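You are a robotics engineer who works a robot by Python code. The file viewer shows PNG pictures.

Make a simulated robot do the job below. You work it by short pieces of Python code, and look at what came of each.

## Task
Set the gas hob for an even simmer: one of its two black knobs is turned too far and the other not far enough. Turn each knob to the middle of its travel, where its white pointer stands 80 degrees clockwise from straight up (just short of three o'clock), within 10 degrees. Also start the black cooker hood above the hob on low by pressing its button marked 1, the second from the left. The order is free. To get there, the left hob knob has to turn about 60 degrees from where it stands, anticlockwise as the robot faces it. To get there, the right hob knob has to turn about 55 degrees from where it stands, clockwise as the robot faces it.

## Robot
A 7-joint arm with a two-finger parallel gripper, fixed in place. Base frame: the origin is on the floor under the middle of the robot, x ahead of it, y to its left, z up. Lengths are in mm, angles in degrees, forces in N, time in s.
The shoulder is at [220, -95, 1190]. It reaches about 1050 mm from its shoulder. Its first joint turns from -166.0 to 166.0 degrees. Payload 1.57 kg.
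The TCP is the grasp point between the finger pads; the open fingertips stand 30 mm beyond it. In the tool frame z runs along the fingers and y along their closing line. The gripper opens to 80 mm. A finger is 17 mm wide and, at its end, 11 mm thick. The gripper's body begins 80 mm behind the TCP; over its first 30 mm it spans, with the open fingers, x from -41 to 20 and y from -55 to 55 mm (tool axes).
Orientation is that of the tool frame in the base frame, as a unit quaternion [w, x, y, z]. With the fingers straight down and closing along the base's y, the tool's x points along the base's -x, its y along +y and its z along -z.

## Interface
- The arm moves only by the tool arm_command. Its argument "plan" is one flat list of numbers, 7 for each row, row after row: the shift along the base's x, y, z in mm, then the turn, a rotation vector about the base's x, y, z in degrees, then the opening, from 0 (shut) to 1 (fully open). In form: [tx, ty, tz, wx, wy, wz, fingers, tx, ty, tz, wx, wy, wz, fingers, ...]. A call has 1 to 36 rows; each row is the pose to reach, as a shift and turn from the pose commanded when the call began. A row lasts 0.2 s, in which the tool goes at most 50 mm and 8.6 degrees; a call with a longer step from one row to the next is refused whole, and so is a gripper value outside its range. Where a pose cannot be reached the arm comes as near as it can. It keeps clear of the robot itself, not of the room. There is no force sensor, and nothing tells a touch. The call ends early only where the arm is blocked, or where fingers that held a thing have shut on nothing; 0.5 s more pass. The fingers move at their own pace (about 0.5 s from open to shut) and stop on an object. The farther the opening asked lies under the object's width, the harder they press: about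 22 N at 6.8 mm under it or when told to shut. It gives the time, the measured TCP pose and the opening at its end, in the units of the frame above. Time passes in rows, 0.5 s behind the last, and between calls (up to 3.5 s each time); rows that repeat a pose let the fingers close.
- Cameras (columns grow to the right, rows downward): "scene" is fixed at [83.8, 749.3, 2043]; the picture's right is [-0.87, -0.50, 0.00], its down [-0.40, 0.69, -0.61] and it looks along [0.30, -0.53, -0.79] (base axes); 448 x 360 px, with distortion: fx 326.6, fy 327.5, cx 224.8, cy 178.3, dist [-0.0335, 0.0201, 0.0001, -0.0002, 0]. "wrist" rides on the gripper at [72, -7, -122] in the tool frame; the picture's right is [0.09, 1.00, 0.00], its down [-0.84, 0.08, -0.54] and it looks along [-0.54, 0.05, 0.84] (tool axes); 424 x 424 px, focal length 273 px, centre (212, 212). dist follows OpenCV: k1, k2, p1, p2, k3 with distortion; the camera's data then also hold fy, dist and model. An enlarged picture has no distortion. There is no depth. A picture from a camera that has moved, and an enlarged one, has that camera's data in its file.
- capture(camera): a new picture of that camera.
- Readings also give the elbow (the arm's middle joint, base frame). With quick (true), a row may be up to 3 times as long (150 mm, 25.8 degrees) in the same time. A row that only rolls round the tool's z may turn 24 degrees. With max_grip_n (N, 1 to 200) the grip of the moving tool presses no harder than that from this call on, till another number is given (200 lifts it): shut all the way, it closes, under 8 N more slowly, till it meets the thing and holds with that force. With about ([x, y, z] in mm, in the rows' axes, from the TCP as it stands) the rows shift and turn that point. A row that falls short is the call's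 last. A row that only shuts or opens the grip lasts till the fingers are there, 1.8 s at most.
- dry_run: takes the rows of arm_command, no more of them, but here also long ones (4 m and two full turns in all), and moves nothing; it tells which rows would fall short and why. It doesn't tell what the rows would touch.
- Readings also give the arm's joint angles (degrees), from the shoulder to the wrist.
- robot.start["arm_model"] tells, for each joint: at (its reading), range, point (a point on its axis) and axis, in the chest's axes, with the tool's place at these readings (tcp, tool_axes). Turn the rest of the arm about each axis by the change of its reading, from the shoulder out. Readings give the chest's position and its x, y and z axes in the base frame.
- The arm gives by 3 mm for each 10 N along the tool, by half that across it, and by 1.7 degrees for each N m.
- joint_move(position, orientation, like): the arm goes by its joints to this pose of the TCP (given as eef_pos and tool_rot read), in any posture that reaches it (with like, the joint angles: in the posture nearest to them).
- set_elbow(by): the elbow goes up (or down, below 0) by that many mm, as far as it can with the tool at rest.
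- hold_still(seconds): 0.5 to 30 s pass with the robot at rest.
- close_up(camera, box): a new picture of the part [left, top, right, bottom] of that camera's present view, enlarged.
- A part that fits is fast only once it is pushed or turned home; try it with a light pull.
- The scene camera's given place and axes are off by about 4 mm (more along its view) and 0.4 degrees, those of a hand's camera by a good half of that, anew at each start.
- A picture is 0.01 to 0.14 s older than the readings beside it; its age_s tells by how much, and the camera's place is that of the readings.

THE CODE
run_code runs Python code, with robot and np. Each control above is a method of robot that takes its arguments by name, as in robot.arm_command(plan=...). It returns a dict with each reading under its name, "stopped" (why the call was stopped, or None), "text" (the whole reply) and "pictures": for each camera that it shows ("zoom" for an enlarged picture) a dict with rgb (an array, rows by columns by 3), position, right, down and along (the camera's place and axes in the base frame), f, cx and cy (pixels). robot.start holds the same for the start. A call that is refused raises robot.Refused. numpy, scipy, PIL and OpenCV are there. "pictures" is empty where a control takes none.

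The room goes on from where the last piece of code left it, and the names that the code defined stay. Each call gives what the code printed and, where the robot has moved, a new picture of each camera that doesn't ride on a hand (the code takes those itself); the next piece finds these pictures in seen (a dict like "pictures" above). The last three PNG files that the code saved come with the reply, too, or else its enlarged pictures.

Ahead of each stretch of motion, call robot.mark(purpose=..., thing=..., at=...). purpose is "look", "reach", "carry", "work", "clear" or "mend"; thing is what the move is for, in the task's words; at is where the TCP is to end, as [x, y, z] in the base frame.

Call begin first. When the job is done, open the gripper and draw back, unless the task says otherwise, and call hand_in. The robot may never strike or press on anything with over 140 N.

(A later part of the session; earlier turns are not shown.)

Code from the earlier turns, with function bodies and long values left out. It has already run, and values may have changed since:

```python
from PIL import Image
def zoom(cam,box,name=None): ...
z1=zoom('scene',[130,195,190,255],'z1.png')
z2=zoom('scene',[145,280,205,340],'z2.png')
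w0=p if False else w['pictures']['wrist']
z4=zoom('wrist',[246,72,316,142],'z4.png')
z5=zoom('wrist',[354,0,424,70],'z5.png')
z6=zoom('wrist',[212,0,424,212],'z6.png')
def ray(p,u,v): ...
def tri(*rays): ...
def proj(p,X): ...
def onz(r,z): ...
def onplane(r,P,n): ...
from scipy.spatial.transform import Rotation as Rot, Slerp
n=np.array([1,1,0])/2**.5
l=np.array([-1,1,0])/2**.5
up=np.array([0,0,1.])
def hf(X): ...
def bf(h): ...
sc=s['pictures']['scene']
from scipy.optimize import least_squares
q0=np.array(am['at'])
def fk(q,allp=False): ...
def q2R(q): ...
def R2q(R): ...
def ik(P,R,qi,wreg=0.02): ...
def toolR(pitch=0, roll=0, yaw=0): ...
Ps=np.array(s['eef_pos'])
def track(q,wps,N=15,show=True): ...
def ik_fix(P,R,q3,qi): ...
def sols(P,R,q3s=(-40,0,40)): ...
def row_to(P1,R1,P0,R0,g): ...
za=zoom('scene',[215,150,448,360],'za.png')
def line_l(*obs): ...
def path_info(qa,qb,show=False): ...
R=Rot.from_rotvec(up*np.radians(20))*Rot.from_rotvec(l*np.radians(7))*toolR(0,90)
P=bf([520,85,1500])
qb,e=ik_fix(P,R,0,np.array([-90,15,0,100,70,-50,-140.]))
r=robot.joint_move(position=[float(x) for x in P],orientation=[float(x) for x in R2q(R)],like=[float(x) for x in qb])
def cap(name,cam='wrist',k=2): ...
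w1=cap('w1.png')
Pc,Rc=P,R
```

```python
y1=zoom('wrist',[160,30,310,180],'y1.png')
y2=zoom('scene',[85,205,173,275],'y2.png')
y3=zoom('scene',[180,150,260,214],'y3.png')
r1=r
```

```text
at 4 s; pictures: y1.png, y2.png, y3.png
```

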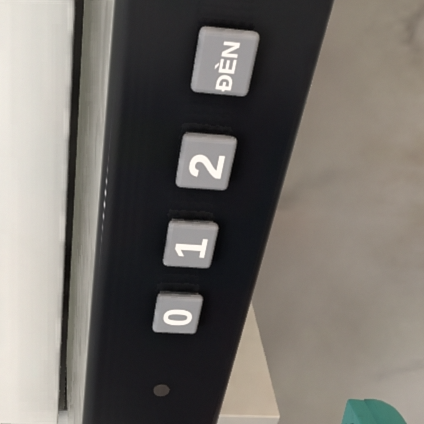

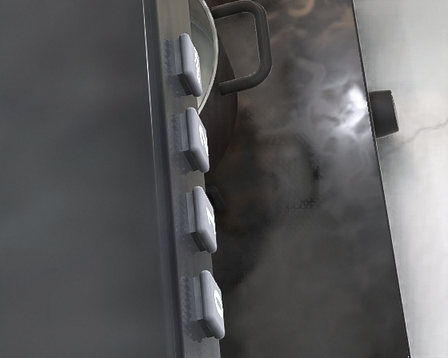

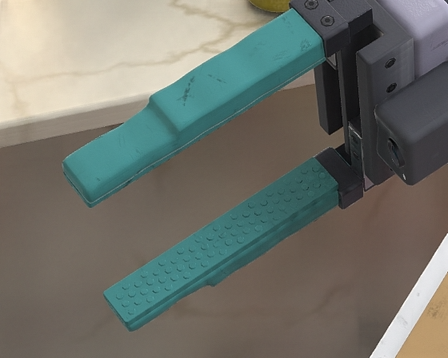

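```python
for nm,a,b in [('0',(178,315),(218,303)),('1',(191,246),(210,218)),('2',(206.5,163),(202,138)),('den',(225.5,62),(196,63))]:
    X,e=tri(ray(y1,*a),ray(y2,*b));print(nm,hf(X),np.round(e,1))
Pm=np.array(r1['eef_pos']);Rm=q2R(r1['tool_rot'])
print(hf(Pm),np.degrees((Rm*Rc.inv()).as_rotvec()))
for pt in ([8.5,40,30],[-8.5,40,30],[8.5,-40,30],[-8.5,-40,30]):
    X=Pm+Rm.apply(pt);print(pt,proj(y3,X),2*proj(w1,X))
y4=zoom('wrist',[110,140,180,210],'y4.png')
y5=zoom('wrist',[255,150,325,220],'y5.png')
for pt in ([8.5,40,30],[-8.5,40,30]): print(proj(y5,Pm+Rm.apply(pt)))
for pt in ([8.5,-40,30],[-8.5,-40,30]): print(proj(y4,Pm+Rm.apply(pt)))
```

```text
0 [ 701.38  186.15 1458.06] [0.9 0.9]
1 [ 701.15  151.27 1458.59] [1.4 1.4]
2 [ 701.13  116.33 1459.17] [1.8 1.8]
den [ 700.71   81.41 1459.68] [2.1 2.1]
[ 521.92   84.92 1499.6 ] [ 0.2   0.05 -0.21]
[8.5, 40, 30] [ 92.02 303.89] [555.74 337.7 ]
[-8.5, 40, 30] [115.79 334.89] [543.86 386.71]
[8.5, -40, 30] [ 52.51 190.95] [289.56 314.33]
[-8.5, -40, 30] [ 78.26 223.7 ] [291.73 365.77]
[138.41 114.17]
[102.44 262.59]
[210.71 104.02]
[217.27 259.78]
at 4 s; pictures: y4.png, y5.png
```

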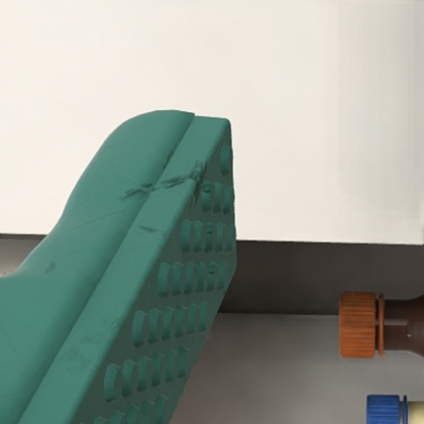

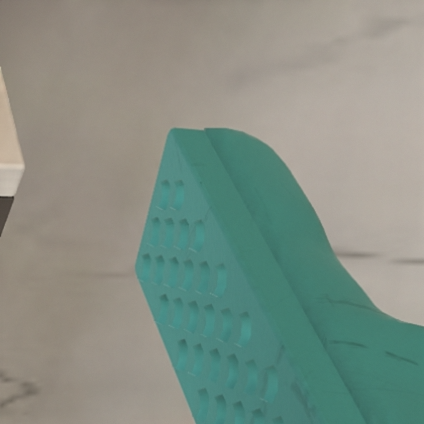

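```python
def corr(p,c):
    M=np.array([p['right'],p['down'],p['along']]).T
    M2=M@Rot.from_rotvec(np.radians(c[3:6])).as_matrix()
    o=dict(p);o['position']=np.array(p['position'])+M@c[:3];o['right'],o['down'],o['along']=M2.T
    return o
def is_scene(p): return abs(p['position'][2]-2043)<1
known=[] # (pic,uv,X,sigma_mm)
tw=8.0
for pic,uv,pt in [(y5,(171,128),[tw,40,30]),(y5,(135,268),[-tw,40,30]),(y4,(230,119),[tw,-40,30]),(y4,(237,262),[-tw,-40,30]),
                  (y3,(104,292),[tw,40,30]),(y3,(127,324),[-tw,40,30]),(y3,(64,177),[tw,-40,30]),(y3,(90,208),[-tw,-40,30])]:
    known.append((pic,uv,Pm+Rm.apply(pt),0.6))
pts={'b0':[(y1,(178,315)),(y2,(218,303))],'b1':[(y1,(191,246)),(y2,(210,218))],'b2':[(y1,(206.5,163)),(y2,(202,138))],'b3':[(y1,(225.5,62)),(y2,(196,63))],
     'KR':[(z1,(239,189)),(z4,(204,199))],'KL':[(z2,(238,184)),(z5,(255,75))],'C':[(z1,(314,9)),(z6,(19,233))]}
def bundle():
    names=list(pts)
    x0=np.r_[np.zeros(12),np.concatenate([tri(*[ray(p,*uv) for p,uv in pts[k]])[0] for k in names])]
    def res(p,uv,X,x):
        pc=corr(p,x[:6] if is_scene(p) else x[6:12])
        dist=(X-pc['position'])@pc['along']
        return (proj(pc,X)-uv)*dist/p['f'],dist
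    def f(x):
        r=[x[:6]/[3,3,6,.3,.3,.3],x[6:12]/[2,2,3,.2,.2,.2]]
        for p,uv,X,sg in known: r.append(res(p,uv,X,x)[0]/sg)
        for i,k in enumerate(names):
            for p,uv in pts[k]:
                e,d=res(p,uv,x[12+3*i:15+3*i],x); r.append(e/(0.4+d*(0.0007 if is_scene(p) else 0.002)))
        return np.concatenate(r)
    o=least_squares(f,x0)
    print('scene',o.x[:6],'wrist',o.x[6:12],'cost',o.cost,'max',np.abs(o.fun).max())
    out={k:o.x[12+3*i:15+3*i] for i,k in enumerate(names)}
    for k in out: print(k,hf(out[k]))
    return o.x[:6],o.x[6:12],out
cs,cw,X3=bundle()
def cc(p): return corr(p,cs if is_scene(p) else cw)
B=X3['b1']
print([hf(onplane(ray(cc(y1),*uv),B,n)) for uv in [(168,221),(218,223),(212,269),(163,267)]])
```

```text
scene [-6.07  2.05  7.25 -0.24  0.11 -0.34] wrist [-2.57 -1.88  2.13 -0.25 -0.02  0.06] cost 9.817187084917865 max 2.0248638095458538
b0 [ 703.93  189.68 1459.58]
b1 [ 703.99  155.03 1459.86]
b2 [ 704.22  120.26 1460.16]
b3 [ 704.01   85.46 1460.35]
KR [ 670.49 -259.02  804.41]
KL [668.77  99.03 804.02]
C [ 592.09 -423.61  769.09]
[array([ 703.99,  144.87, 1470.67]), array([ 703.99,  144.28, 1450.82]), array([ 703.99,  165.4 , 1449.09]), array([ 703.99,  165.81, 1469.64])]
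at 4 s; pictures: none, as the robot has not moved
```

```python
def ease(t): return t*t*(3-2*t)
def bez(ps,t):
    ps=[np.array(p,float) for p in ps]
    while len(ps)>1: ps=[a+(b-a)*t for a,b in zip(ps,ps[1:])]
    return ps[0]
def mkplan(seq):
    return [float(x) for P,R,g in seq for x in row_to(P,R,Pc,Rc,g)]
def steps(seq):
    P,R=Pc,Rc;a=b=0
    for P1,R1,g in seq:
        a=max(a,np.linalg.norm(P1-P));b=max(b,np.degrees((R1*R.inv()).magnitude()));P,R=P1,R1
    return round(a,1),round(b,1)
def dry(seq):
    t=robot.dry_run(plan=mkplan(seq))['text'];print(len(seq),steps(seq),t);return t.startswith('every row is in reach')
def go(seq,**k):
    global Pc,Rc,last
    last=robot.arm_command(plan=mkplan(seq),**k)
    print(last['text'],last['stopped'])
    Pc,Rc=seq[-1][:2]
    print('hf',hf(last['eef_pos']),'cmd',hf(Pc),'rot err',hf(np.degrees((q2R(last['tool_rot'])*Rc.inv()).as_rotvec())))
    return last
Rb=toolR(0,90);Pb=B-n*45
sl=Slerp([0,1],Rot.concatenate([Rc,Rb]))
N=8
seq=[(bez([Pc,Pb-n*45,Pb],ease(i/N)),sl(ease(min(1,i/(N-1)))),max(0,1-i/4)) for i in range(1,N+1)]
if dry(seq+[(B-n*22,Rb,0)]):
    robot.mark(purpose='reach',thing='cooker hood button marked 1',at=[float(x) for x in Pb])
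    go(seq)
    w2=cap('w2.png')
    y6=zoom('scene',[100,200,188,270],'y6.png')
    y7=zoom('wrist',[140,90,290,240],'y7.png')
```

```text
9 (np.float64(33.0), np.float64(4.5)) every row is in reach
time: 6.5
eef_pos: [357.0, 575.2, 1460.5]
tool_rot: [0.654, -0.652, 0.271, -0.27]
finger_gap: 0.1
joint angles: [-85.9, 14.9, 8.1, 102.4, 83.8, -64.4, -128.3]
elbow: [222.0, 55.3, 1600.2]
joints allow a turn about the tool's z of: [300.0, -40.0]
chest position: [221.8, 1.6, 1189.7]
chest axes: [[1.0, 0.0001, -0.0006], [-0.0001, 1.0, -0.0004], [0.0006, 0.0004, 1.0]] None
hf [ 659.16  154.29 1460.5 ] cmd [ 658.99  155.03 1459.86] rot err [ 0.14 -0.12 -0.  ]
at 7 s; pictures: scene, w2.png, y6.png, y7.png
```

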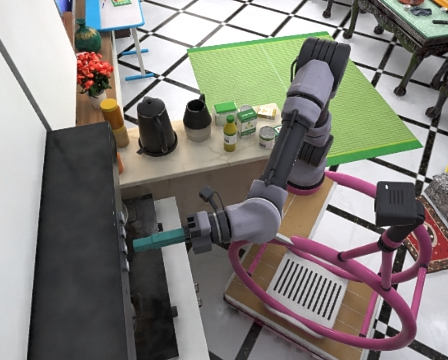

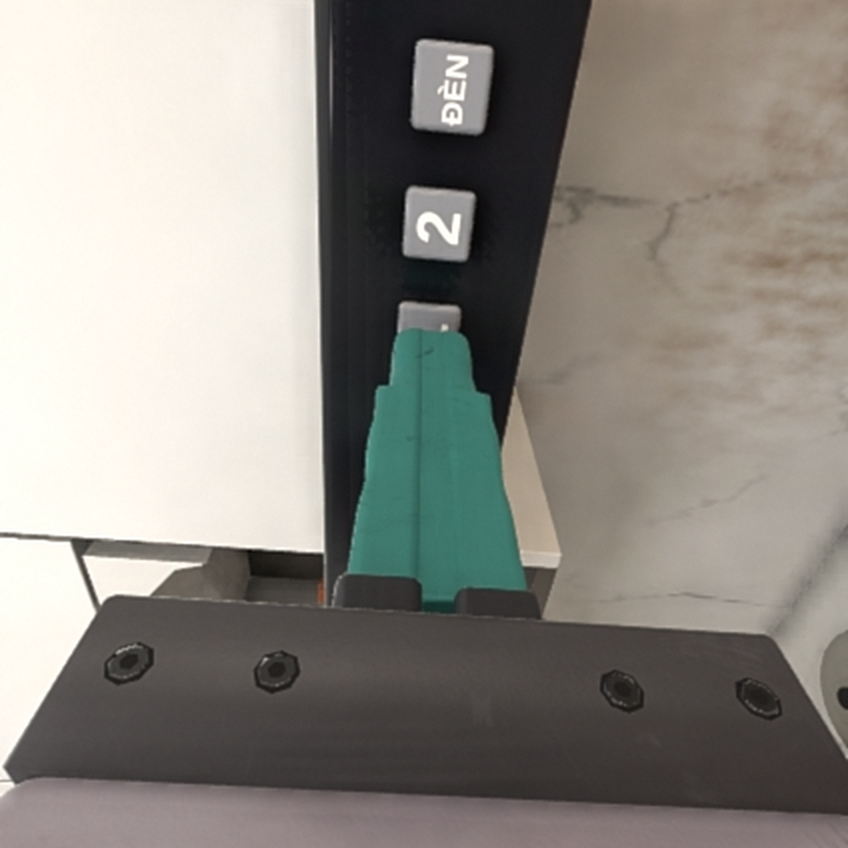

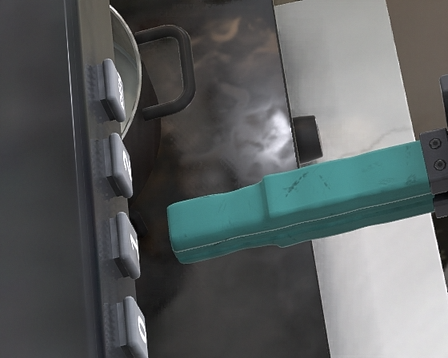

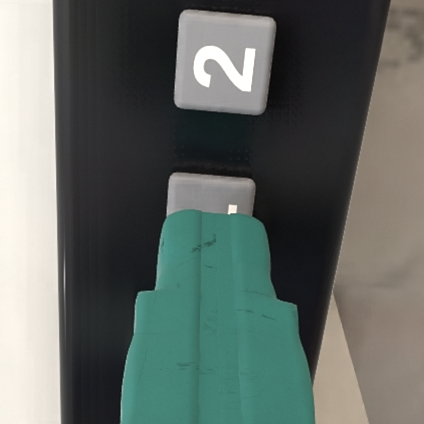

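```python
print(proj(cc(y7),X3['b2']),proj(cc(y6),B),proj(cc(y6),np.array(last['eef_pos'])+n*30))
Pp=B-n*23
robot.mark(purpose='work',thing='cooker hood button marked 1',at=[float(x) for x in Pp])
go([(B-n*d,Rb,0) for d in (37,30,26,23)])
y8=zoom('scene',[100,200,188,270],'y8.png')
y9=zoom('wrist',[140,90,290,240],'y9.png')
y10=zoom('scene',[95,240,175,304],'y10.png')
```

```text
[229.46  71.62] [133.65 243.92] [172.81 232.25]
time: 7.7
eef_pos: [368.2, 588.3, 1460.8]
tool_rot: [0.655, -0.652, 0.271, -0.27]
finger_gap: 0.1
joint angles: [-86.5, 16.4, 5.7, 100.2, 82.8, -62.0, -129.0]
elbow: [227.4, 67.1, 1596.7]
joints allow a turn about the tool's z of: [300.0, -40.0]
chest position: [219.7, -1.1, 1189.7]
chest axes: [[1.0, 0.0, -0.0003], [0.0, 1.0, 0.0003], [0.0003, -0.0003, 1.0]] None
hf [ 676.35  155.63 1460.8 ] cmd [ 680.99  155.03 1459.86] rot err [ 0.17 -0.19  0.03]
at 8 s; pictures: scene, y8.png, y9.png, y10.png
```

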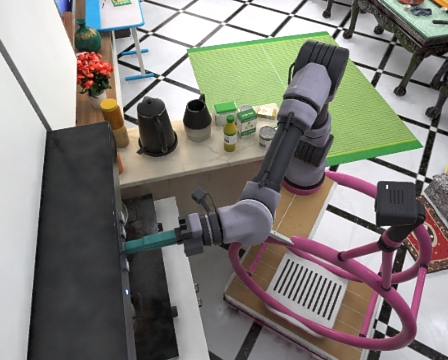

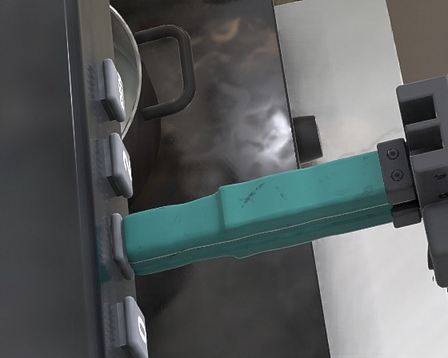

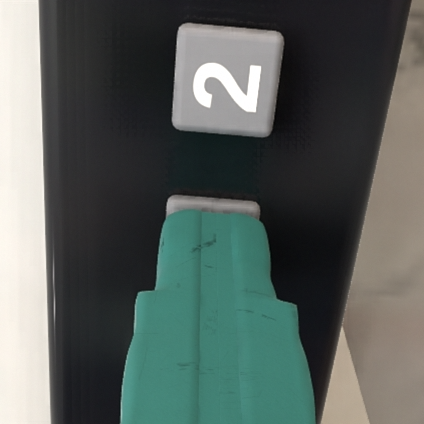

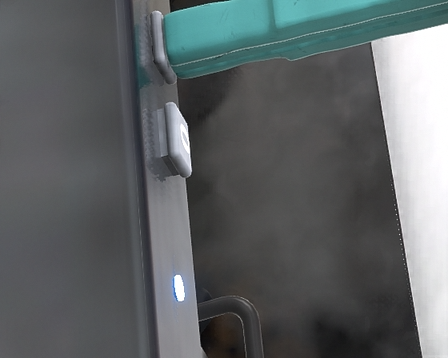

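```python
KL=X3['KL'];KR=X3['KR']
def knobpose(K,depth,pitch,roll,back=0):
    # pad point 25 mm beyond the TCP lies on the knob's axis; fingertips reach 'depth' past its face
    R=toolR(pitch,roll)
    return K+n*(depth-5)-R.apply([0,0,25+back]),R
def low(P,R,gap):
    ps=[[sx*w_,sy*(gap/2+t),z] for sx in (1,-1) for sy in (1,-1) for w_,t,z in ((8.5,11,30),(10,15,-8),(10,17,-40))]
    return round(min((P+R.apply(p))[2] for p in ps),1)
for pitch in (0,5,8,12):
    for roll in (36,-24):
        P,R=knobpose(KL,14,pitch,roll)
        print(pitch,roll,low(P,R,52),*[ik_fix(P,R,q3,np.array([-80+q3,80,q3,110,60,-80,-140.]))[0].round(0) for q3 in (-30,-10,10)])
def descent(pitch,roll,N=20):
    P1,R1=knobpose(KL,14,pitch,roll,back=50)
    sl=Slerp([0,1],Rot.concatenate([Rc,R1]))
    ctrl=[Pc,Pc-n*130,Pc-n*110-up*120,P1-n*10+up*250,P1-n*15+up*40,P1]
    ts=np.linspace(0,1,400);cv=np.array([bez(ctrl,t) for t in ts]);sa=np.r_[0,np.cumsum(np.linalg.norm(np.diff(cv,axis=0),axis=1))]
    v=np.minimum(1,np.minimum((np.arange(N)+.8)/3.5,(N-np.arange(N)-.3)/3.5));u=np.cumsum(v)/v.sum()
    out=[]
    for x in u:
        t=np.interp(x*sa[-1],sa,ts)
        out.append((bez(ctrl,t),sl(ease(np.clip((x-.08)/.87,0,1))),float(0.66*np.clip((x-.3)/.3,0,1))))
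    return out
seq=descent(6,36)
q=np.array(last['joint angles'])
for P,R,g in seq:
    q,e=ik(P,R,q);print(hf(P).round(0),round(g,2),q.round(0),round(e,1))
dry(seq+[(*knobpose(KL,14,6,a),.66) for a in (36,21,6,-9,-20,-24,-28,-32)])
```

```text
0 36 770.7 [-116.   92.  -30.   97.   87.  -77. -103.] [ -98.   85.  -10.   97.   82. -101. -105.] [ -79.   85.   10.   97.   76. -120. -110.]
0 -24 777.4 [-116.   92.  -30.   97.   87.  -77. -163.] [ -98.   85.  -10.   97.   82. -101. -165.] [ -79.   85.   10.   97.   76. -120. -170.]
5 36 774.2 [-115.   90.  -30.  100.   79.  -75. -100.] [ -96.   83.  -10.  100.   75.  -97. -105.] [ -78.   83.   10.  100.   70. -115. -113.]
5 -24 780.8 [-116.   89.  -30.   98.   84.  -70. -166.] [ -98.   83.  -10.   98.   81.  -93. -169.] [ -80.   83.   10.   98.   76. -113. -174.]
8 36 774.9 [-114.   88.  -30.  102.   74.  -74.  -98.] [ -96.   82.  -10.  102.   71.  -95. -105.] [ -77.   82.   10.  102.   66. -112. -114.]
8 -24 780.6 [-116.   88.  -30.   99.   83.  -67. -169.] [ -98.   81.  -10.   99.   80.  -89. -172.] [ -81.   81.   10.   99.   76. -108. -177.]
12 36 774.7 [-113.   87.  -30.  105.   68.  -73.  -95.] [ -95.   80.  -10.  105.   66.  -92. -106.] [ -76.   80.   10.  105.   61. -107. -116.]
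12 -24 780.4 [-116.   86.  -30.  100.   82.  -61. -172.] [ -99.   79.  -10.  100.   79.  -83. -176.] [ -81.   79.   10.  100.   76. -102.  179.]
[ 671.  155. 1460.] 0.0 [ -87.   16.    6.  101.   83.  -62. -129.] 0.0
[ 650.  155. 1456.] 0.0 [ -88.   14.    6.  104.   84.  -65. -128.] 0.0
[ 621.  154. 1441.] 0.0 [ -90.   13.    7.  108.   86.  -69. -124.] 0.0
[ 598.  151. 1407.] 0.0 [ -91.   13.    7.  114.   85.  -73. -118.] 0.0
[ 588.  147. 1367.] 0.0 [ -92.   15.    7.  118.   84.  -77. -113.] 0.0
[ 583.  142. 1326.] 0.0 [ -93.   18.    7.  122.   83.  -80. -109.] 0.0
[ 581.  137. 1284.] 0.06 [ -93.   21.    6.  124.   81.  -84. -106.] 0.0
[ 581.  132. 1243.] 0.19 [ -93.   25.    5.  126.   80.  -87. -104.] 0.0
[ 581.  127. 1202.] 0.32 [ -94.   30.    4.  128.   79.  -90. -103.] 0.0
[ 583.  122. 1160.] 0.45 [ -94.   35.    3.  129.   78.  -93. -102.] 0.0
[ 584.  117. 1119.] 0.57 [ -94.   40.    1.  129.   78.  -96. -101.] 0.0
[ 586.  113. 1078.] 0.66 [ -95.   45.   -0.  128.   78.  -99. -101.] 0.0
[ 587.  109. 1036.] 0.66 [ -95.   51.   -1.  127.   78. -101. -101.] 0.0
[589. 105. 995.] 0.66 [ -96.   56.   -2.  125.   78. -103. -102.] 0.0
[591. 101. 953.] 0.66 [ -96.   62.   -3.  122.   78. -104. -102.] 0.0
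[593.  98. 912.] 0.66 [ -96.   68.   -4.  119.   79. -106. -102.] 0.0
[595.  96. 870.] 0.66 [ -96.   73.   -4.  115.   79. -106. -101.] 0.0
[598.  95. 838.] 0.66 [ -96.   78.   -4.  111.   80. -107. -101.] 0.0
[601.  94. 818.] 0.66 [ -96.   80.   -4.  108.   79. -107. -101.] 0.0
[603.  94. 810.] 0.66 [ -96.   81.   -4.  107.   79. -107. -101.] 0.0
28 (np.float64(50.0), np.float64(15.0)) every row is in reach
at 8 s; pictures: scene
```

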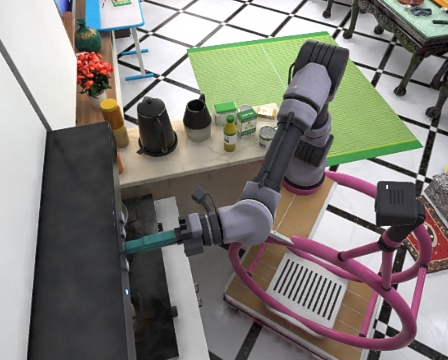

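```python
def curve(ctrl,N,acc=3.5,dec=3.5):
    ts=np.linspace(0,1,400);cv=np.array([bez(ctrl,t) for t in ts]);sa=np.r_[0,np.cumsum(np.linalg.norm(np.diff(cv,axis=0),axis=1))]
    v=np.minimum(1,np.minimum((np.arange(N)+.8)/acc,(N-np.arange(N)-.3)/dec));u=np.cumsum(v)/v.sum()
    return [(x,bez(ctrl,np.interp(x*sa[-1],sa,ts))) for x in u]
P1,R1=knobpose(KL,14,6,33,back=48);P1=P1+up*32
sl=Slerp([0,1],Rot.concatenate([Rc,R1]))
seq=[(P,sl(ease(np.clip((x-.08)/.87,0,1))),float(0.66*np.clip((x-.3)/.3,0,1))) for x,P in curve([Pc,Pc-n*130,Pc-n*110-up*120,P1-n*10+up*250,P1-n*20+up*40,P1],19)]
if dry(seq+[(*knobpose(KL,14,6,a),.66) for a in (33,18,3,-12,-27,-31)]):
    robot.mark(purpose='reach',thing='left hob knob',at=[float(x) for x in P1])
    go(seq)
    w3=cap('w3.png')
    x1=zoom('scene',[95,215,205,303],'x1.png')
    u,v=proj(cc(w3),KL);print(u,v)
    x2=zoom('wrist',[int(u-60),int(v-60),int(u+60),int(v+60)],'x2.png')
```

```text
25 (np.float64(60.0), np.float64(15.0)) every row is in reach
time: 12.4
eef_pos: [359.8, 496.0, 842.2]
tool_rot: [-0.438, 0.733, 0.096, 0.512]
finger_gap: 52.0
joint angles: [-95.6, 76.7, -4.4, 110.8, 78.8, -105.4, -105.2]
elbow: [179.6, 334.7, 1250.0]
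joints allow a turn about the tool's z of: [350.0, -70.0]
chest position: [221.3, 1.7, 1188.9]
chest axes: [[1.0, 0.0, -0.0006], [0.0, 1.0, -0.0008], [0.0006, 0.0008, 1.0]] None
hf [605.14  96.31 842.2 ] cmd [605.17  94.87 842.42] rot err [-0.07  0.27 -0.26]
235.74070053428517 192.2847827842773
at 12 s; pictures: scene, w3.png, x1.png, x2.png
```

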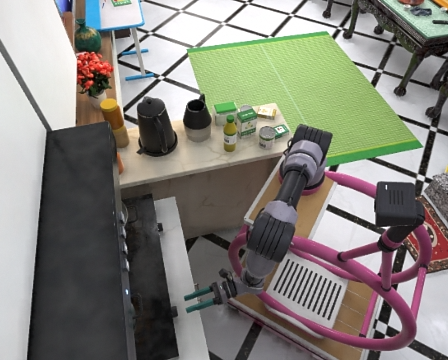

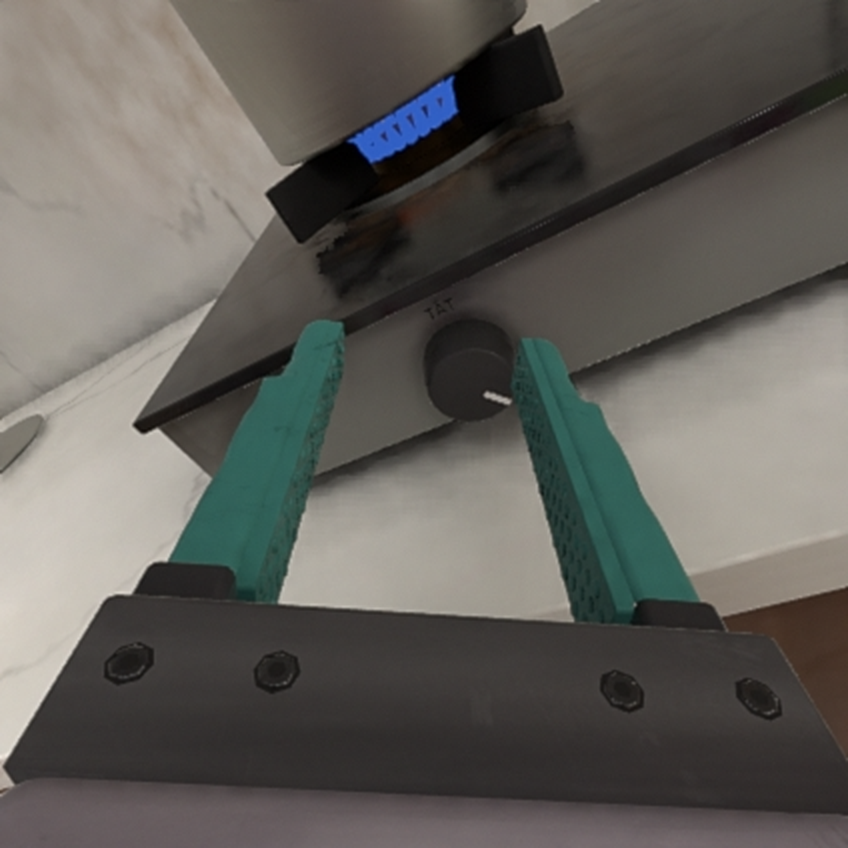

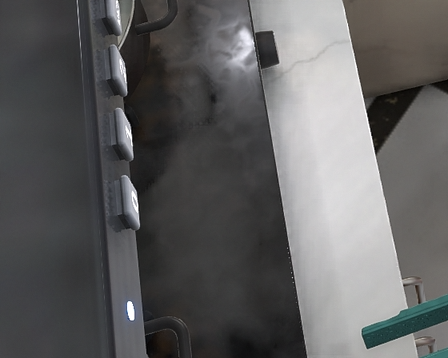

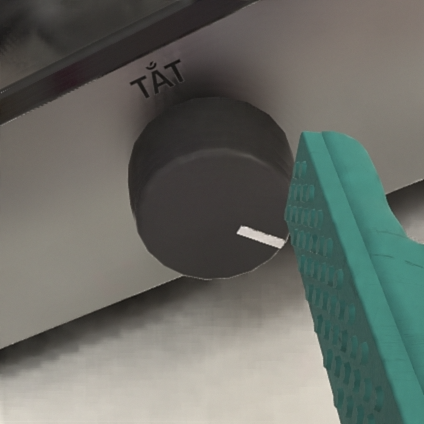

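```python
import cv2
def rect(p,K,half=35,sc_=10,name=None):
    pc=cc(p);g=(np.arange(2*half*sc_)+.5)/sc_-half
    A,Bv=np.meshgrid(g,g)
    X=K-l*A[...,None]-up*Bv[...,None]
    uv=proj(pc,X.reshape(-1,3)).reshape(A.shape+(2,)).astype(np.float32)
    im=cv2.remap(p['rgb'],uv[...,0]-.5,uv[...,1]-.5,cv2.INTER_CUBIC)
    gr=im.astype(float).min(2);rr=np.hypot(A,Bv)
    thr=(np.median(gr[rr<14])+gr[rr<14].max())/2
    m=(gr>thr)&(rr<15.0)
    xy=np.c_[A[m],-Bv[m]];c=xy.mean(0);d=np.linalg.svd(xy-c,full_matrices=False)[2][0];d*=np.sign(d@c)
    print('pointer: axis %.1f  centroid %.1f'%(np.degrees(np.arctan2(d[0],d[1])),np.degrees(np.arctan2(c[0],c[1]))),c)
    if name:
        o=np.ascontiguousarray((255*(im/255.)**.6).astype(np.uint8));h=half*sc_
        cv2.circle(o,(h,h),int(17.5*sc_),(255,0,0),1);cv2.line(o,(h,0),(h,2*h),(255,255,0),1);cv2.line(o,(0,h),(2*h,h),(255,255,0),1)
        Image.fromarray(o).save(name)
rect(x2,KL,name='r1.png')
print('hob bottom',[hf(onplane(ray(cc(w3),u/2,v/2),bf([688,0,0]),n)) for u,v in [(330,471),(440,427),(600,364),(840,263)]])
print('hob top',[hf(onplane(ray(cc(w3),u/2,v/2),bf([688,0,0]),n)) for u,v in [(134,424),(848,68)]])
print('counter edge',line_l((cc(z2),403,350),(cc(z2),370,190),(cc(w3),690/2,566/2),(cc(w3),846/2,531/2)))
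x3=zoom('scene',[155,270,235,334],'x3.png')
print(proj(cc(x3),KL))
Pm=np.array(last['eef_pos']);Rm=q2R(last['tool_rot'])
for pt in ([8,26,30],[8,-26,30]): print(proj(cc(x3),Pm+Rm.apply(pt)),proj(cc(x2),Pm+Rm.apply(pt)))
```

```text
pointer: axis 139.7  centroid 150.2 [ 5.5  -9.62]
hob bottom [array([688.  , 186.88, 776.25]), array([688.  , 126.29, 776.32]), array([688.  ,  51.65, 775.93]), array([688.  , -38.54, 778.21])]
hob top [array([688.  , 249.92, 842.69]), array([688.  , -43.15, 843.7 ])]
counter edge [591.37 767.04]
[126.23 228.47]
[164.5  160.81] [304.81 143.95]
[172.49 215.36] [ -4.89 117.62]
at 12 s; pictures: r1.png, x3.png
```

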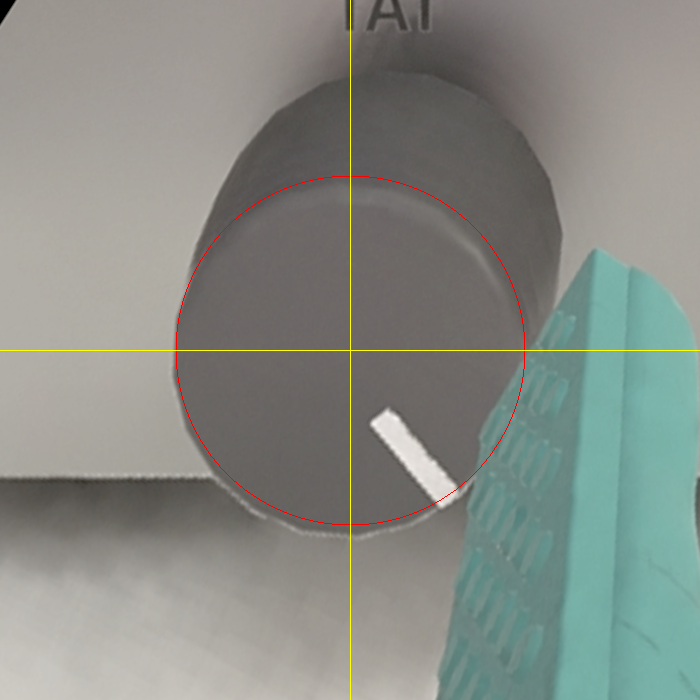

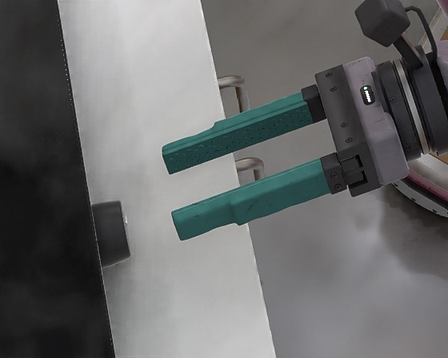

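```python
KL=KL-up*0.7
P1,R1=knobpose(KL,13.5,6,33)
print(low(P1,R1,49))
seq=[(P,R1,.615) for x,P in curve([Pc,P1-R1.apply([0,0,35])+up*3,P1-R1.apply([0,0,28]),P1],6,2,3)]
for P,R,g in seq: print(hf(P+R.apply([0,0,30]))-hf(KL))
seq+=[(P1,R1,0)]
if dry(seq+[(*knobpose(KL,13.5,6,a),0) for a in (18,3,-12,-27,-31)]):
    robot.mark(purpose='reach',thing='left hob knob',at=[float(x) for x in P1])
    go(seq)
    w4=cap('w4.png')
    def kz(K,name):
        u,v=proj(cc(robot.capture(camera='wrist')['pictures']['wrist']),K)
        return zoom('wrist',[int(u-55),int(v-55),int(u+55),int(v+55)],name)
    x4=kz(KL,None);rect(x4,KL,name='r2.png')
    x5=zoom('scene',[155,270,235,334],'x5.png')
```

```text
776.4
[-31.25  -2.3   30.43]
[-24.61  -1.91  17.31]
[-13.38  -1.25   5.68]
[ 0.51 -0.46  1.12]
[ 9.68  0.07 -0.08]
[13.47  0.28 -0.44]
12 (np.float64(16.2), np.float64(15.0)) every row is in reach
time: 15.1
eef_pos: [392.1, 529.3, 804.9]
tool_rot: [-0.438, 0.732, 0.098, 0.512]
finger_gap: 38.1
joint angles: [-92.4, 81.8, -5.6, 101.2, 73.5, -100.1, -110.2]
elbow: [204.0, 342.0, 1212.8]
joints allow a turn about the tool's z of: [350.0, -70.0]
chest position: [221.5, 1.7, 1188.9]
chest axes: [[1.0, 0.0, -0.0007], [0.0, 1.0, -0.0008], [0.0007, 0.0008, 1.0]] None
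hf [651.53  97.02 804.9 ] cmd [652.41  97.6  805.51] rot err [-0.23  0.21 -0.08]
pointer: axis 139.4  centroid 156.9 [ 4.25 -9.96]
at 15 s; pictures: scene, w4.png, r2.png, x5.png
```

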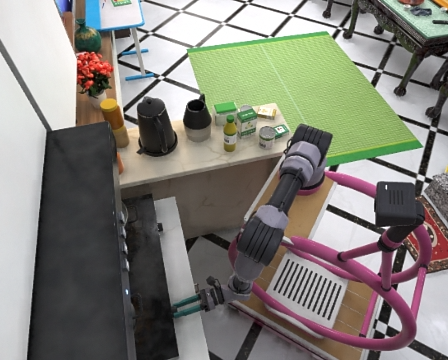

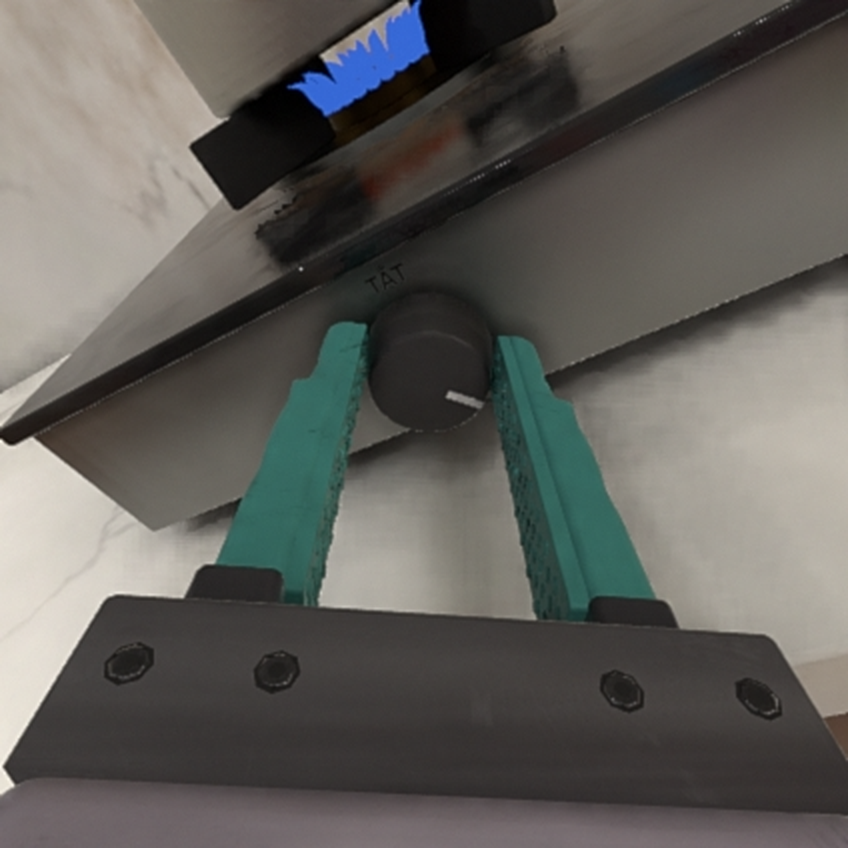

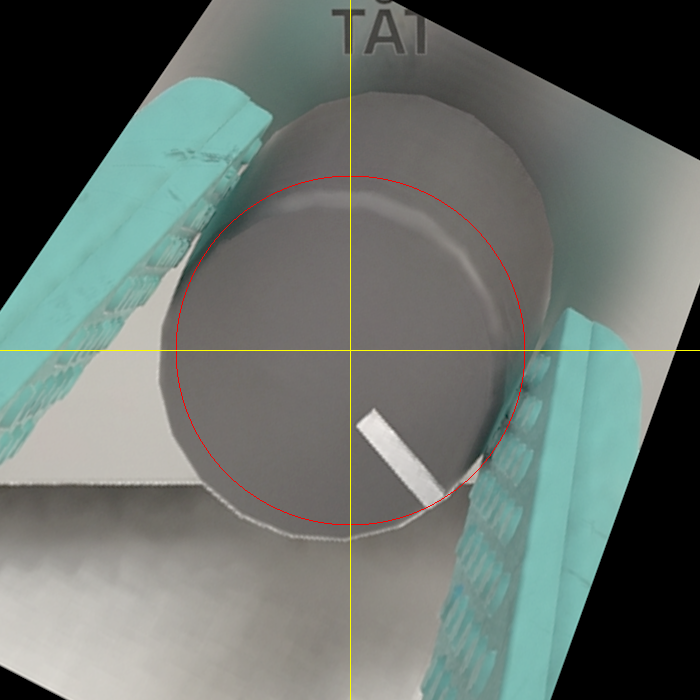

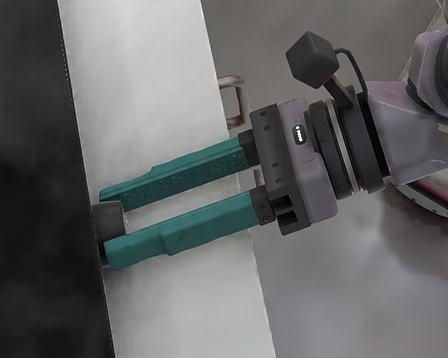

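```python
v=np.array([3,6,8,8,8,8,8,6.5,3.5,1.]);v*=60/v.sum()
seq=[(*knobpose(KL,13.5,6,33-a),0) for a in np.cumsum(v)]
if dry(seq):
    robot.mark(purpose='work',thing='left hob knob',at=[float(x) for x in seq[-1][0]])
    go(seq)
    w5=cap('w5.png')
    x6=kz(KL,None);rect(x6,KL,name='r3.png')
```

```text
10 (np.float64(0.4), np.float64(8.0)) every row is in reach
time: 17.5
eef_pos: [388.7, 532.8, 804.7]
tool_rot: [-0.089, 0.607, 0.423, 0.666]
finger_gap: 38.1
joint angles: [-103.2, 83.5, -15.2, 98.4, 81.9, -86.3, -172.5]
elbow: [132.0, 329.4, 1198.7]
joints allow a turn about the tool's z of: [350.0, 0.0]
chest position: [221.0, 1.8, 1189.0]
chest axes: [[1.0, -0.0002, -0.0003], [0.0002, 1.0, -0.0009], [0.0003, 0.0009, 1.0]] None
hf [651.6  101.89 804.7 ] cmd [652.41 100.21 805.65] rot err [-0.12  0.17  0.23]
pointer: axis 75.9  centroid 91.1 [ 9.42 -0.18]
at 17 s; pictures: scene, w5.png, r3.png
```

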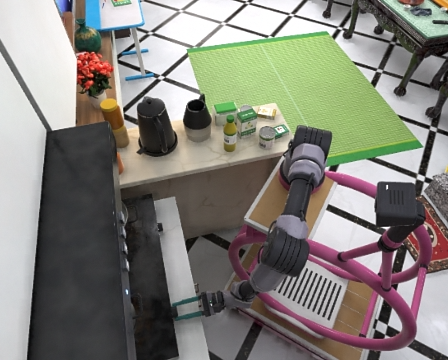

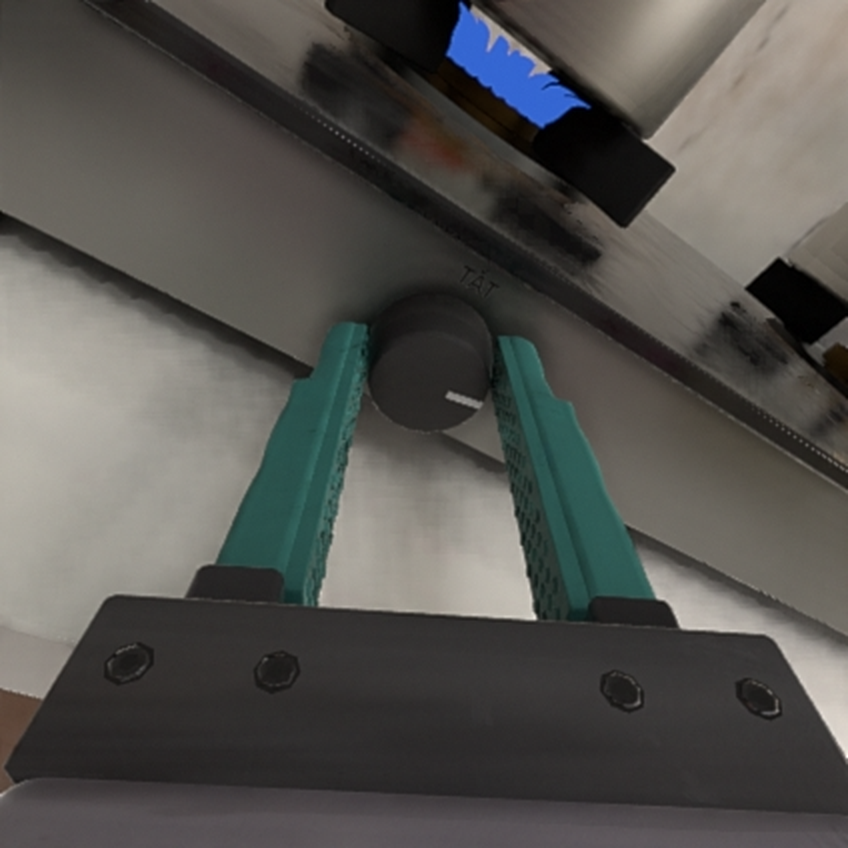

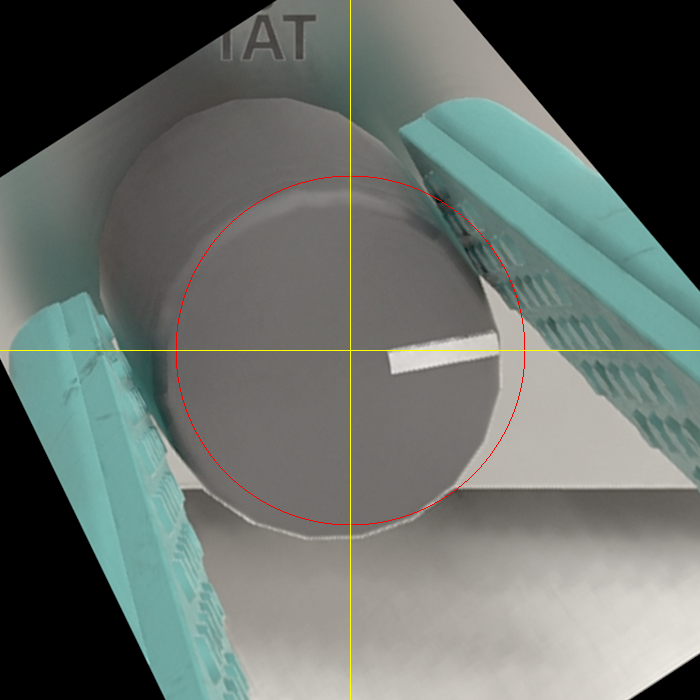

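```python
def rect(p,K,half=35,sc_=10,name=None):
    pc=cc(p);g=(np.arange(2*half*sc_)+.5)/sc_-half
    A,Bv=np.meshgrid(g,g)
    X=K-l*A[...,None]-up*Bv[...,None]
    uv=proj(pc,X.reshape(-1,3)).reshape(A.shape+(2,)).astype(np.float32)
    im=cv2.remap(p['rgb'],uv[...,0]-.5,uv[...,1]-.5,cv2.INTER_CUBIC)
    gr=im.astype(float).min(2);rr=np.hypot(A,Bv)
    thr=(np.median(gr[rr<12])+gr[rr<12].max())/2
    m=(gr>thr)&(rr<15.0)
    k,lab,st,_=cv2.connectedComponentsWithStats(m.astype(np.uint8));m=lab==1+np.argmax(st[1:,4])
    xy=np.c_[A[m],-Bv[m]];c=xy.mean(0);d=np.linalg.svd(xy-c,full_matrices=False)[2][0];d*=np.sign(d@c)
    print('pointer: axis %.1f'%(np.degrees(np.arctan2(d[0],d[1]))),c)
    if name:
        o=np.ascontiguousarray((255*(im/255.)**.6).astype(np.uint8));h=half*sc_
        cv2.circle(o,(h,h),int(17.5*sc_),(255,0,0),1);cv2.line(o,(h,0),(h,2*h),(255,255,0),1);cv2.line(o,(0,h),(2*h,h),(255,255,0),1)
        Image.fromarray(o).save(name)
rect(x6,KL+l*2-up*1.3)
for a,b in [((88,68),(170,297)),((92,150),(215,266))]:
    X,e=tri(ray(cc(z1),*a),ray(cc(z6),*b));print('pot handle',hf(X),e)
print('side counter edge',hf(tri(ray(cc(sc),690/3,355/3),ray(cc(w0),189/2,149/2))[0]),'(bottle cap)',hf(tri(ray(cc(sc),446/3,298/3),ray(cc(w0),318/2,452/2))[0]),'(kettle top)')
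KR=bf([669.3,-257.5,802.5])
def transit(pk,nmid,zmid,rmid,N=14):
    Pa,Ra=knobpose(KL,13.5,6,-27,back=10);Pa2,_=knobpose(KL,13.5,6,-27,back=26);Pa2=Pa2+up*3
    P1,R1=knobpose(KR,13.5,8,-26,back=42);P1=P1+up*28
    out=[(Pc,Rc,.64),(Pa,Ra,.64),(Pa2,Ra,.64)]
    a=hf(Pa2);b=hf(P1)
    Rm_=Rot.from_rotvec(l*np.radians(pk))*toolR(0,rmid)
    va=(Ra*Rm_.inv()).as_rotvec();vb=(R1*Rm_.inv()).as_rotvec()
    for i in range(1,N+1):
        t=i/N;e=ease(t);w=np.sin(np.pi*t)
        h=a+(b-a)*e;h[0]+=(nmid-(a[0]+b[0])/2)*w**3-8*np.sin(np.pi*min(1,t*3));h[2]+=(zmid-(a[2]+b[2])/2)*w
        vv=(va*(1-t)+vb*t)-(va+vb)/2*w
        out.append((bf(h),Rot.from_rotvec(vv)*Rm_,.64))
    return out
for pk,nm,zm,rm in [(20,640,870,-10),(28,640,880,-5),(35,640,885,0),(35,660,900,0),(42,645,890,5)]:
    seq=transit(pk,nm,zm,rm,16)
    print(pk,nm,end=': ')
    dry(seq+[(*knobpose(KR,13.5,8,a),.64) for a in (-26,-10,10,29)])
```

```text
pointer: axis 80.0 [10.38  0.81]
pot handle [ 748.68 -289.26  953.57] [5.138648178652733, 5.138648178652914]
pot handle [ 749.67 -221.94  958.03] [2.825125359521941, 2.8251253595218793]
side counter edge [ 304.38 -517.99 1106.01] (bottle cap) [ 614.34 -647.54 1162.66] (kettle top)
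20 640: 23 (np.float64(53.3), np.float64(20.0)) every row is in reach
28 640: 23 (np.float64(53.3), np.float64(20.0)) every row is in reach
35 640: 23 (np.float64(53.3), np.float64(20.0)) every row is in reach
35 660: 23 (np.float64(53.3), np.float64(20.0)) every row is in reach
42 645: 23 (np.float64(53.3), np.float64(20.0)) every row is in reach
at 17 s; pictures: scene
```

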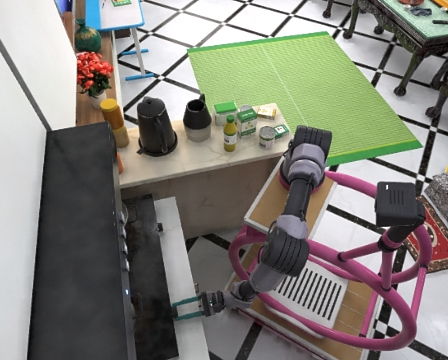

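```python
zc=cc(za)
for z in (950,980,1010,1040):
    print(z,proj(zc,np.array([220,-95,z])),[onz(ray(zc,*uv),z).round(0) for uv in [(71,117),(162,6),(249,55)]])
ring={}
for y in (170,200):
    rp=np.array([onplane(ray(zc,*uv),np.array([0,y,0]),np.array([0,1,0])) for uv in [(100,147),(78,160),(74,190),(90,235),(130,280),(200,320),(290,343),(360,335),(381,295),(335,225),(250,175),(175,155)]])
    o=least_squares(lambda c:np.hypot(rp[:,0]-c[0],rp[:,2]-c[1])-c[2],[0,700,350]);print(y,o.x,o.cost);ring[y]=o.x
th=np.linspace(0,2*np.pi,200)
ringpts=np.vstack([np.c_[c[0]+c[2]*np.cos(th),y+0*th,c[1]+c[2]*np.sin(th)] for y,c in ring.items()])
def clear(seq,q,show=False):
    mr=mp=1e9
    for P,R,g in seq:
        q,e=ik(P,R,q);_,_,p=fk(q,True)
        S=np.vstack([np.linspace(p[4],p[5],12),np.linspace(p[5],P-R.apply([0,0,80]),8)])
        dr=np.linalg.norm(S[:,None]-ringpts[None],axis=2).min()-18
        dp=np.linalg.norm(S-np.clip(S,[90,-200,980],[330,200,1040]),axis=1).min()
        mr=min(mr,dr);mp=min(mp,dp)
        if show: print(hf(P).round(0),'tip',hf(P+R.apply([0,0,30])).round(0),low(P,R,80*g),q.round(0),round(e,1),'wrist',hf(p[5]).round(0),round(dr),round(dp))
    return round(mr),round(mp)
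for a in [(20,640,870,-10),(28,640,880,-5),(35,640,885,0),(35,660,900,0),(42,645,890,5)]:
    print(a,clear(transit(*a,16),np.array(last['joint angles'])))
```

```text
950 [183.23  59.88] [array([378., 183., 950.]), array([ 336., -231.,  950.]), array([  86., -191.,  950.])]
980 [185.56  52.5 ] [array([370., 199., 980.]), array([ 329., -204.,  980.]), array([  86., -165.,  980.])]
1010 [187.97  44.85] [array([ 362.,  215., 1010.]), array([ 322., -177., 1010.]), array([  86., -139., 1010.])]
1040 [190.47  36.91] [array([ 354.,  230., 1040.]), array([ 315., -150., 1040.]), array([  86., -113., 1040.])]
170 [-20.14 543.33 450.89] 12351.47038655664
200 [-14.42 620.55 427.57] 11106.569468992328
(20, 640, 870, -10) (65, 54)
(28, 640, 880, -5) (95, 65)
(35, 640, 885, 0) (114, 79)
(35, 660, 900, 0) (114, 96)
(42, 645, 890, 5) (114, 100)
at 17 s; pictures: none, as the robot has not moved
```

```python
seq=transit(37,658,895,-4,16)
print(clear(seq,np.array(last['joint angles']),True),steps(seq))
st=steps(seq)
if st[0]<50 and st[1]<8.6 and dry(seq+[(*knobpose(KR,13.5,8,a),.64) for a in (-26,-10,10,29)]):
    robot.mark(purpose='clear',thing='left hob knob',at=[float(x) for x in seq[2][0]])
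    go(seq[:3])
    x7=kz(KL,None);rect(x7,KL+l*2-up*1.3,name='r4.png')
    if last['stopped'] is None and last['finger_gap']>48 and dry(seq[3:]):
        robot.mark(purpose='reach',thing='right hob knob',at=[float(x) for x in seq[-1][0]])
        go(seq[3:])
        w6=cap('w6.png')
        x8=kz(KR,None);rect(x8,KR,name='r5.png')
```

```text
[652. 100. 806.] tip [682.  99. 803.] 778.7 [-106.   84.  -18.   98.   83.  -83. -172.] 0.0 wrist [429. 111. 827.] 157 173
[642. 101. 807.] tip [672.  99. 804.] 779.6 [-107.   84.  -18.   99.   84.  -83. -171.] 0.0 wrist [419. 112. 828.] 152 170
[627. 101. 811.] tip [656. 100. 808.] 784.1 [-108.   83.  -18.  102.   85.  -84. -170.] 0.0 wrist [403. 112. 832.] 145 163
[622.  97. 825.] tip [652.  96. 819.] 797.4 [-106.   78.  -16.  106.   80.  -79. -169.] 0.0 wrist [402. 110. 870.] 145 163
[621.  86. 839.] tip [649.  85. 830.] 811.0 [-103.   72.  -14.  111.   74.  -74. -167.] 0.0 wrist [406.  99. 906.] 141 158
[624.  69. 853.] tip [652.  67. 841.] 824.5 [ -99.   68.  -13.  115.   67.  -70. -166.] 0.0 wrist [417.  80. 940.] 134 152
[632.  46. 865.] tip [659.  45. 851.] 837.1 [ -94.   63.  -12.  118.   59.  -65. -165.] 0.0 wrist [433.  54. 969.] 128 145
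[644.  19. 876.] tip [669.  18. 860.] 848.2 [ -89.   60.  -11.  120.   51.  -61. -163.] 0.0 wrist [452.  24. 994.] 133 137
[653. -11. 885.] tip [677. -11. 868.] 857.4 [ -84.   57.  -11.  122.   44.  -58. -162.] 0.0 wrist [ 467.   -8. 1012.] 140 125
[657. -43. 891.] tip [681. -43. 873.] 864.1 [ -79.   55.  -10.  124.   38.  -57. -160.] 0.0 wrist [ 476.  -42. 1024.] 148 112
[658. -76. 895.] tip [682. -76. 877.] 868.1 [ -75.   54.  -11.  126.   33.  -58. -158.] 0.0 wrist [ 478.  -76. 1030.] 154 105
[ 654. -109.  896.] tip [ 678. -109.  878.] 869.3 [ -72.   54.  -11.  128.   30.  -62. -156.] 0.0 wrist [ 474. -108. 1030.] 156 100
[ 647. -141.  895.] tip [ 672. -141.  878.] 867.6 [ -69.   55.  -12.  131.   29.  -68. -154.] 0.0 wrist [ 463. -138. 1024.] 153 98
[ 637. -171.  891.] tip [ 663. -172.  875.] 863.1 [ -67.   57.  -13.  133.   30.  -76. -152.] 0.0 wrist [ 447. -165. 1011.] 148 101
[ 628. -198.  884.] tip [ 654. -199.  870.] 856.1 [ -65.   61.  -14.  134.   33.  -87. -150.] 0.0 wrist [ 430. -189.  992.] 142 106
[ 620. -221.  875.] tip [ 647. -222.  863.] 847.0 [ -63.   65.  -15.  134.   38.  -99. -147.] 0.0 wrist [ 414. -209.  967.] 136 110
[ 614. -238.  864.] tip [ 643. -240.  855.] 836.2 [ -61.   71.  -14.  133.   45. -111. -144.] 0.0 wrist [ 402. -224.  937.] 130 115
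[ 612. -249.  852.] tip [ 641. -251.  845.] 824.3 [ -59.   76.  -13.  131.   54. -124. -141.] 0.0 wrist [ 393. -235.  903.] 124 121
[ 611. -253.  839.] tip [ 641. -255.  835.] 811.5 [ -57.   81.  -12.  127.   63. -137. -137.] 0.0 wrist [ 389. -240.  867.] 114 129
(114, 98) (np.float64(33.3), np.float64(7.4))
23 (np.float64(53.3), np.float64(20.0)) every row is in reach
time: 18.9
eef_pos: [371.9, 515.1, 810.1]
tool_rot: [-0.088, 0.61, 0.421, 0.666]
finger_gap: 51.0
joint angles: [-105.5, 82.5, -14.7, 101.8, 84.5, -87.7, -170.6]
elbow: [112.3, 324.9, 1207.9]
joints allow a turn about the tool's z of: [340.0, 0.0]
chest position: [221.3, 1.8, 1188.9]
chest axes: [[1.0, -0.0001, -0.0005], [0.0001, 1.0, -0.0008], [0.0005, 0.0008, 1.0]] None
hf [627.2  101.26 810.1 ] cmd [626.55 101.45 811.07] rot err [ 0.06  0.28 -0.13]
pointer: axis 79.0 [9.67 1.31]
16 (np.float64(33.3), np.float64(7.4)) every row is in reach
time: 22.7
eef_pos: [613.2, 252.1, 838.9]
tool_rot: [-0.089, 0.624, 0.416, 0.655]
finger_gap: 51.0
joint angles: [-67.2, 83.7, -20.3, 127.2, 67.6, -131.1, -128.8]
elbow: [401.2, 301.9, 1199.1]
joints allow a turn about the tool's z of: [360.0, -50.0]
chest position: [221.6, 1.3, 1188.8]
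chest axes: [[1.0, -0.0001, -0.0008], [0.0001, 1.0, -0.0005], [0.0008, 0.0005, 1.0]] None
hf [ 611.86 -255.34  838.9 ] cmd [ 611.45 -253.41  838.88] rot err [ 0.27  0.01 -0.08]
pointer: axis 24.4 [6.54 7.42]
at 23 s; pictures: scene, r4.png, w6.png, r5.png
```

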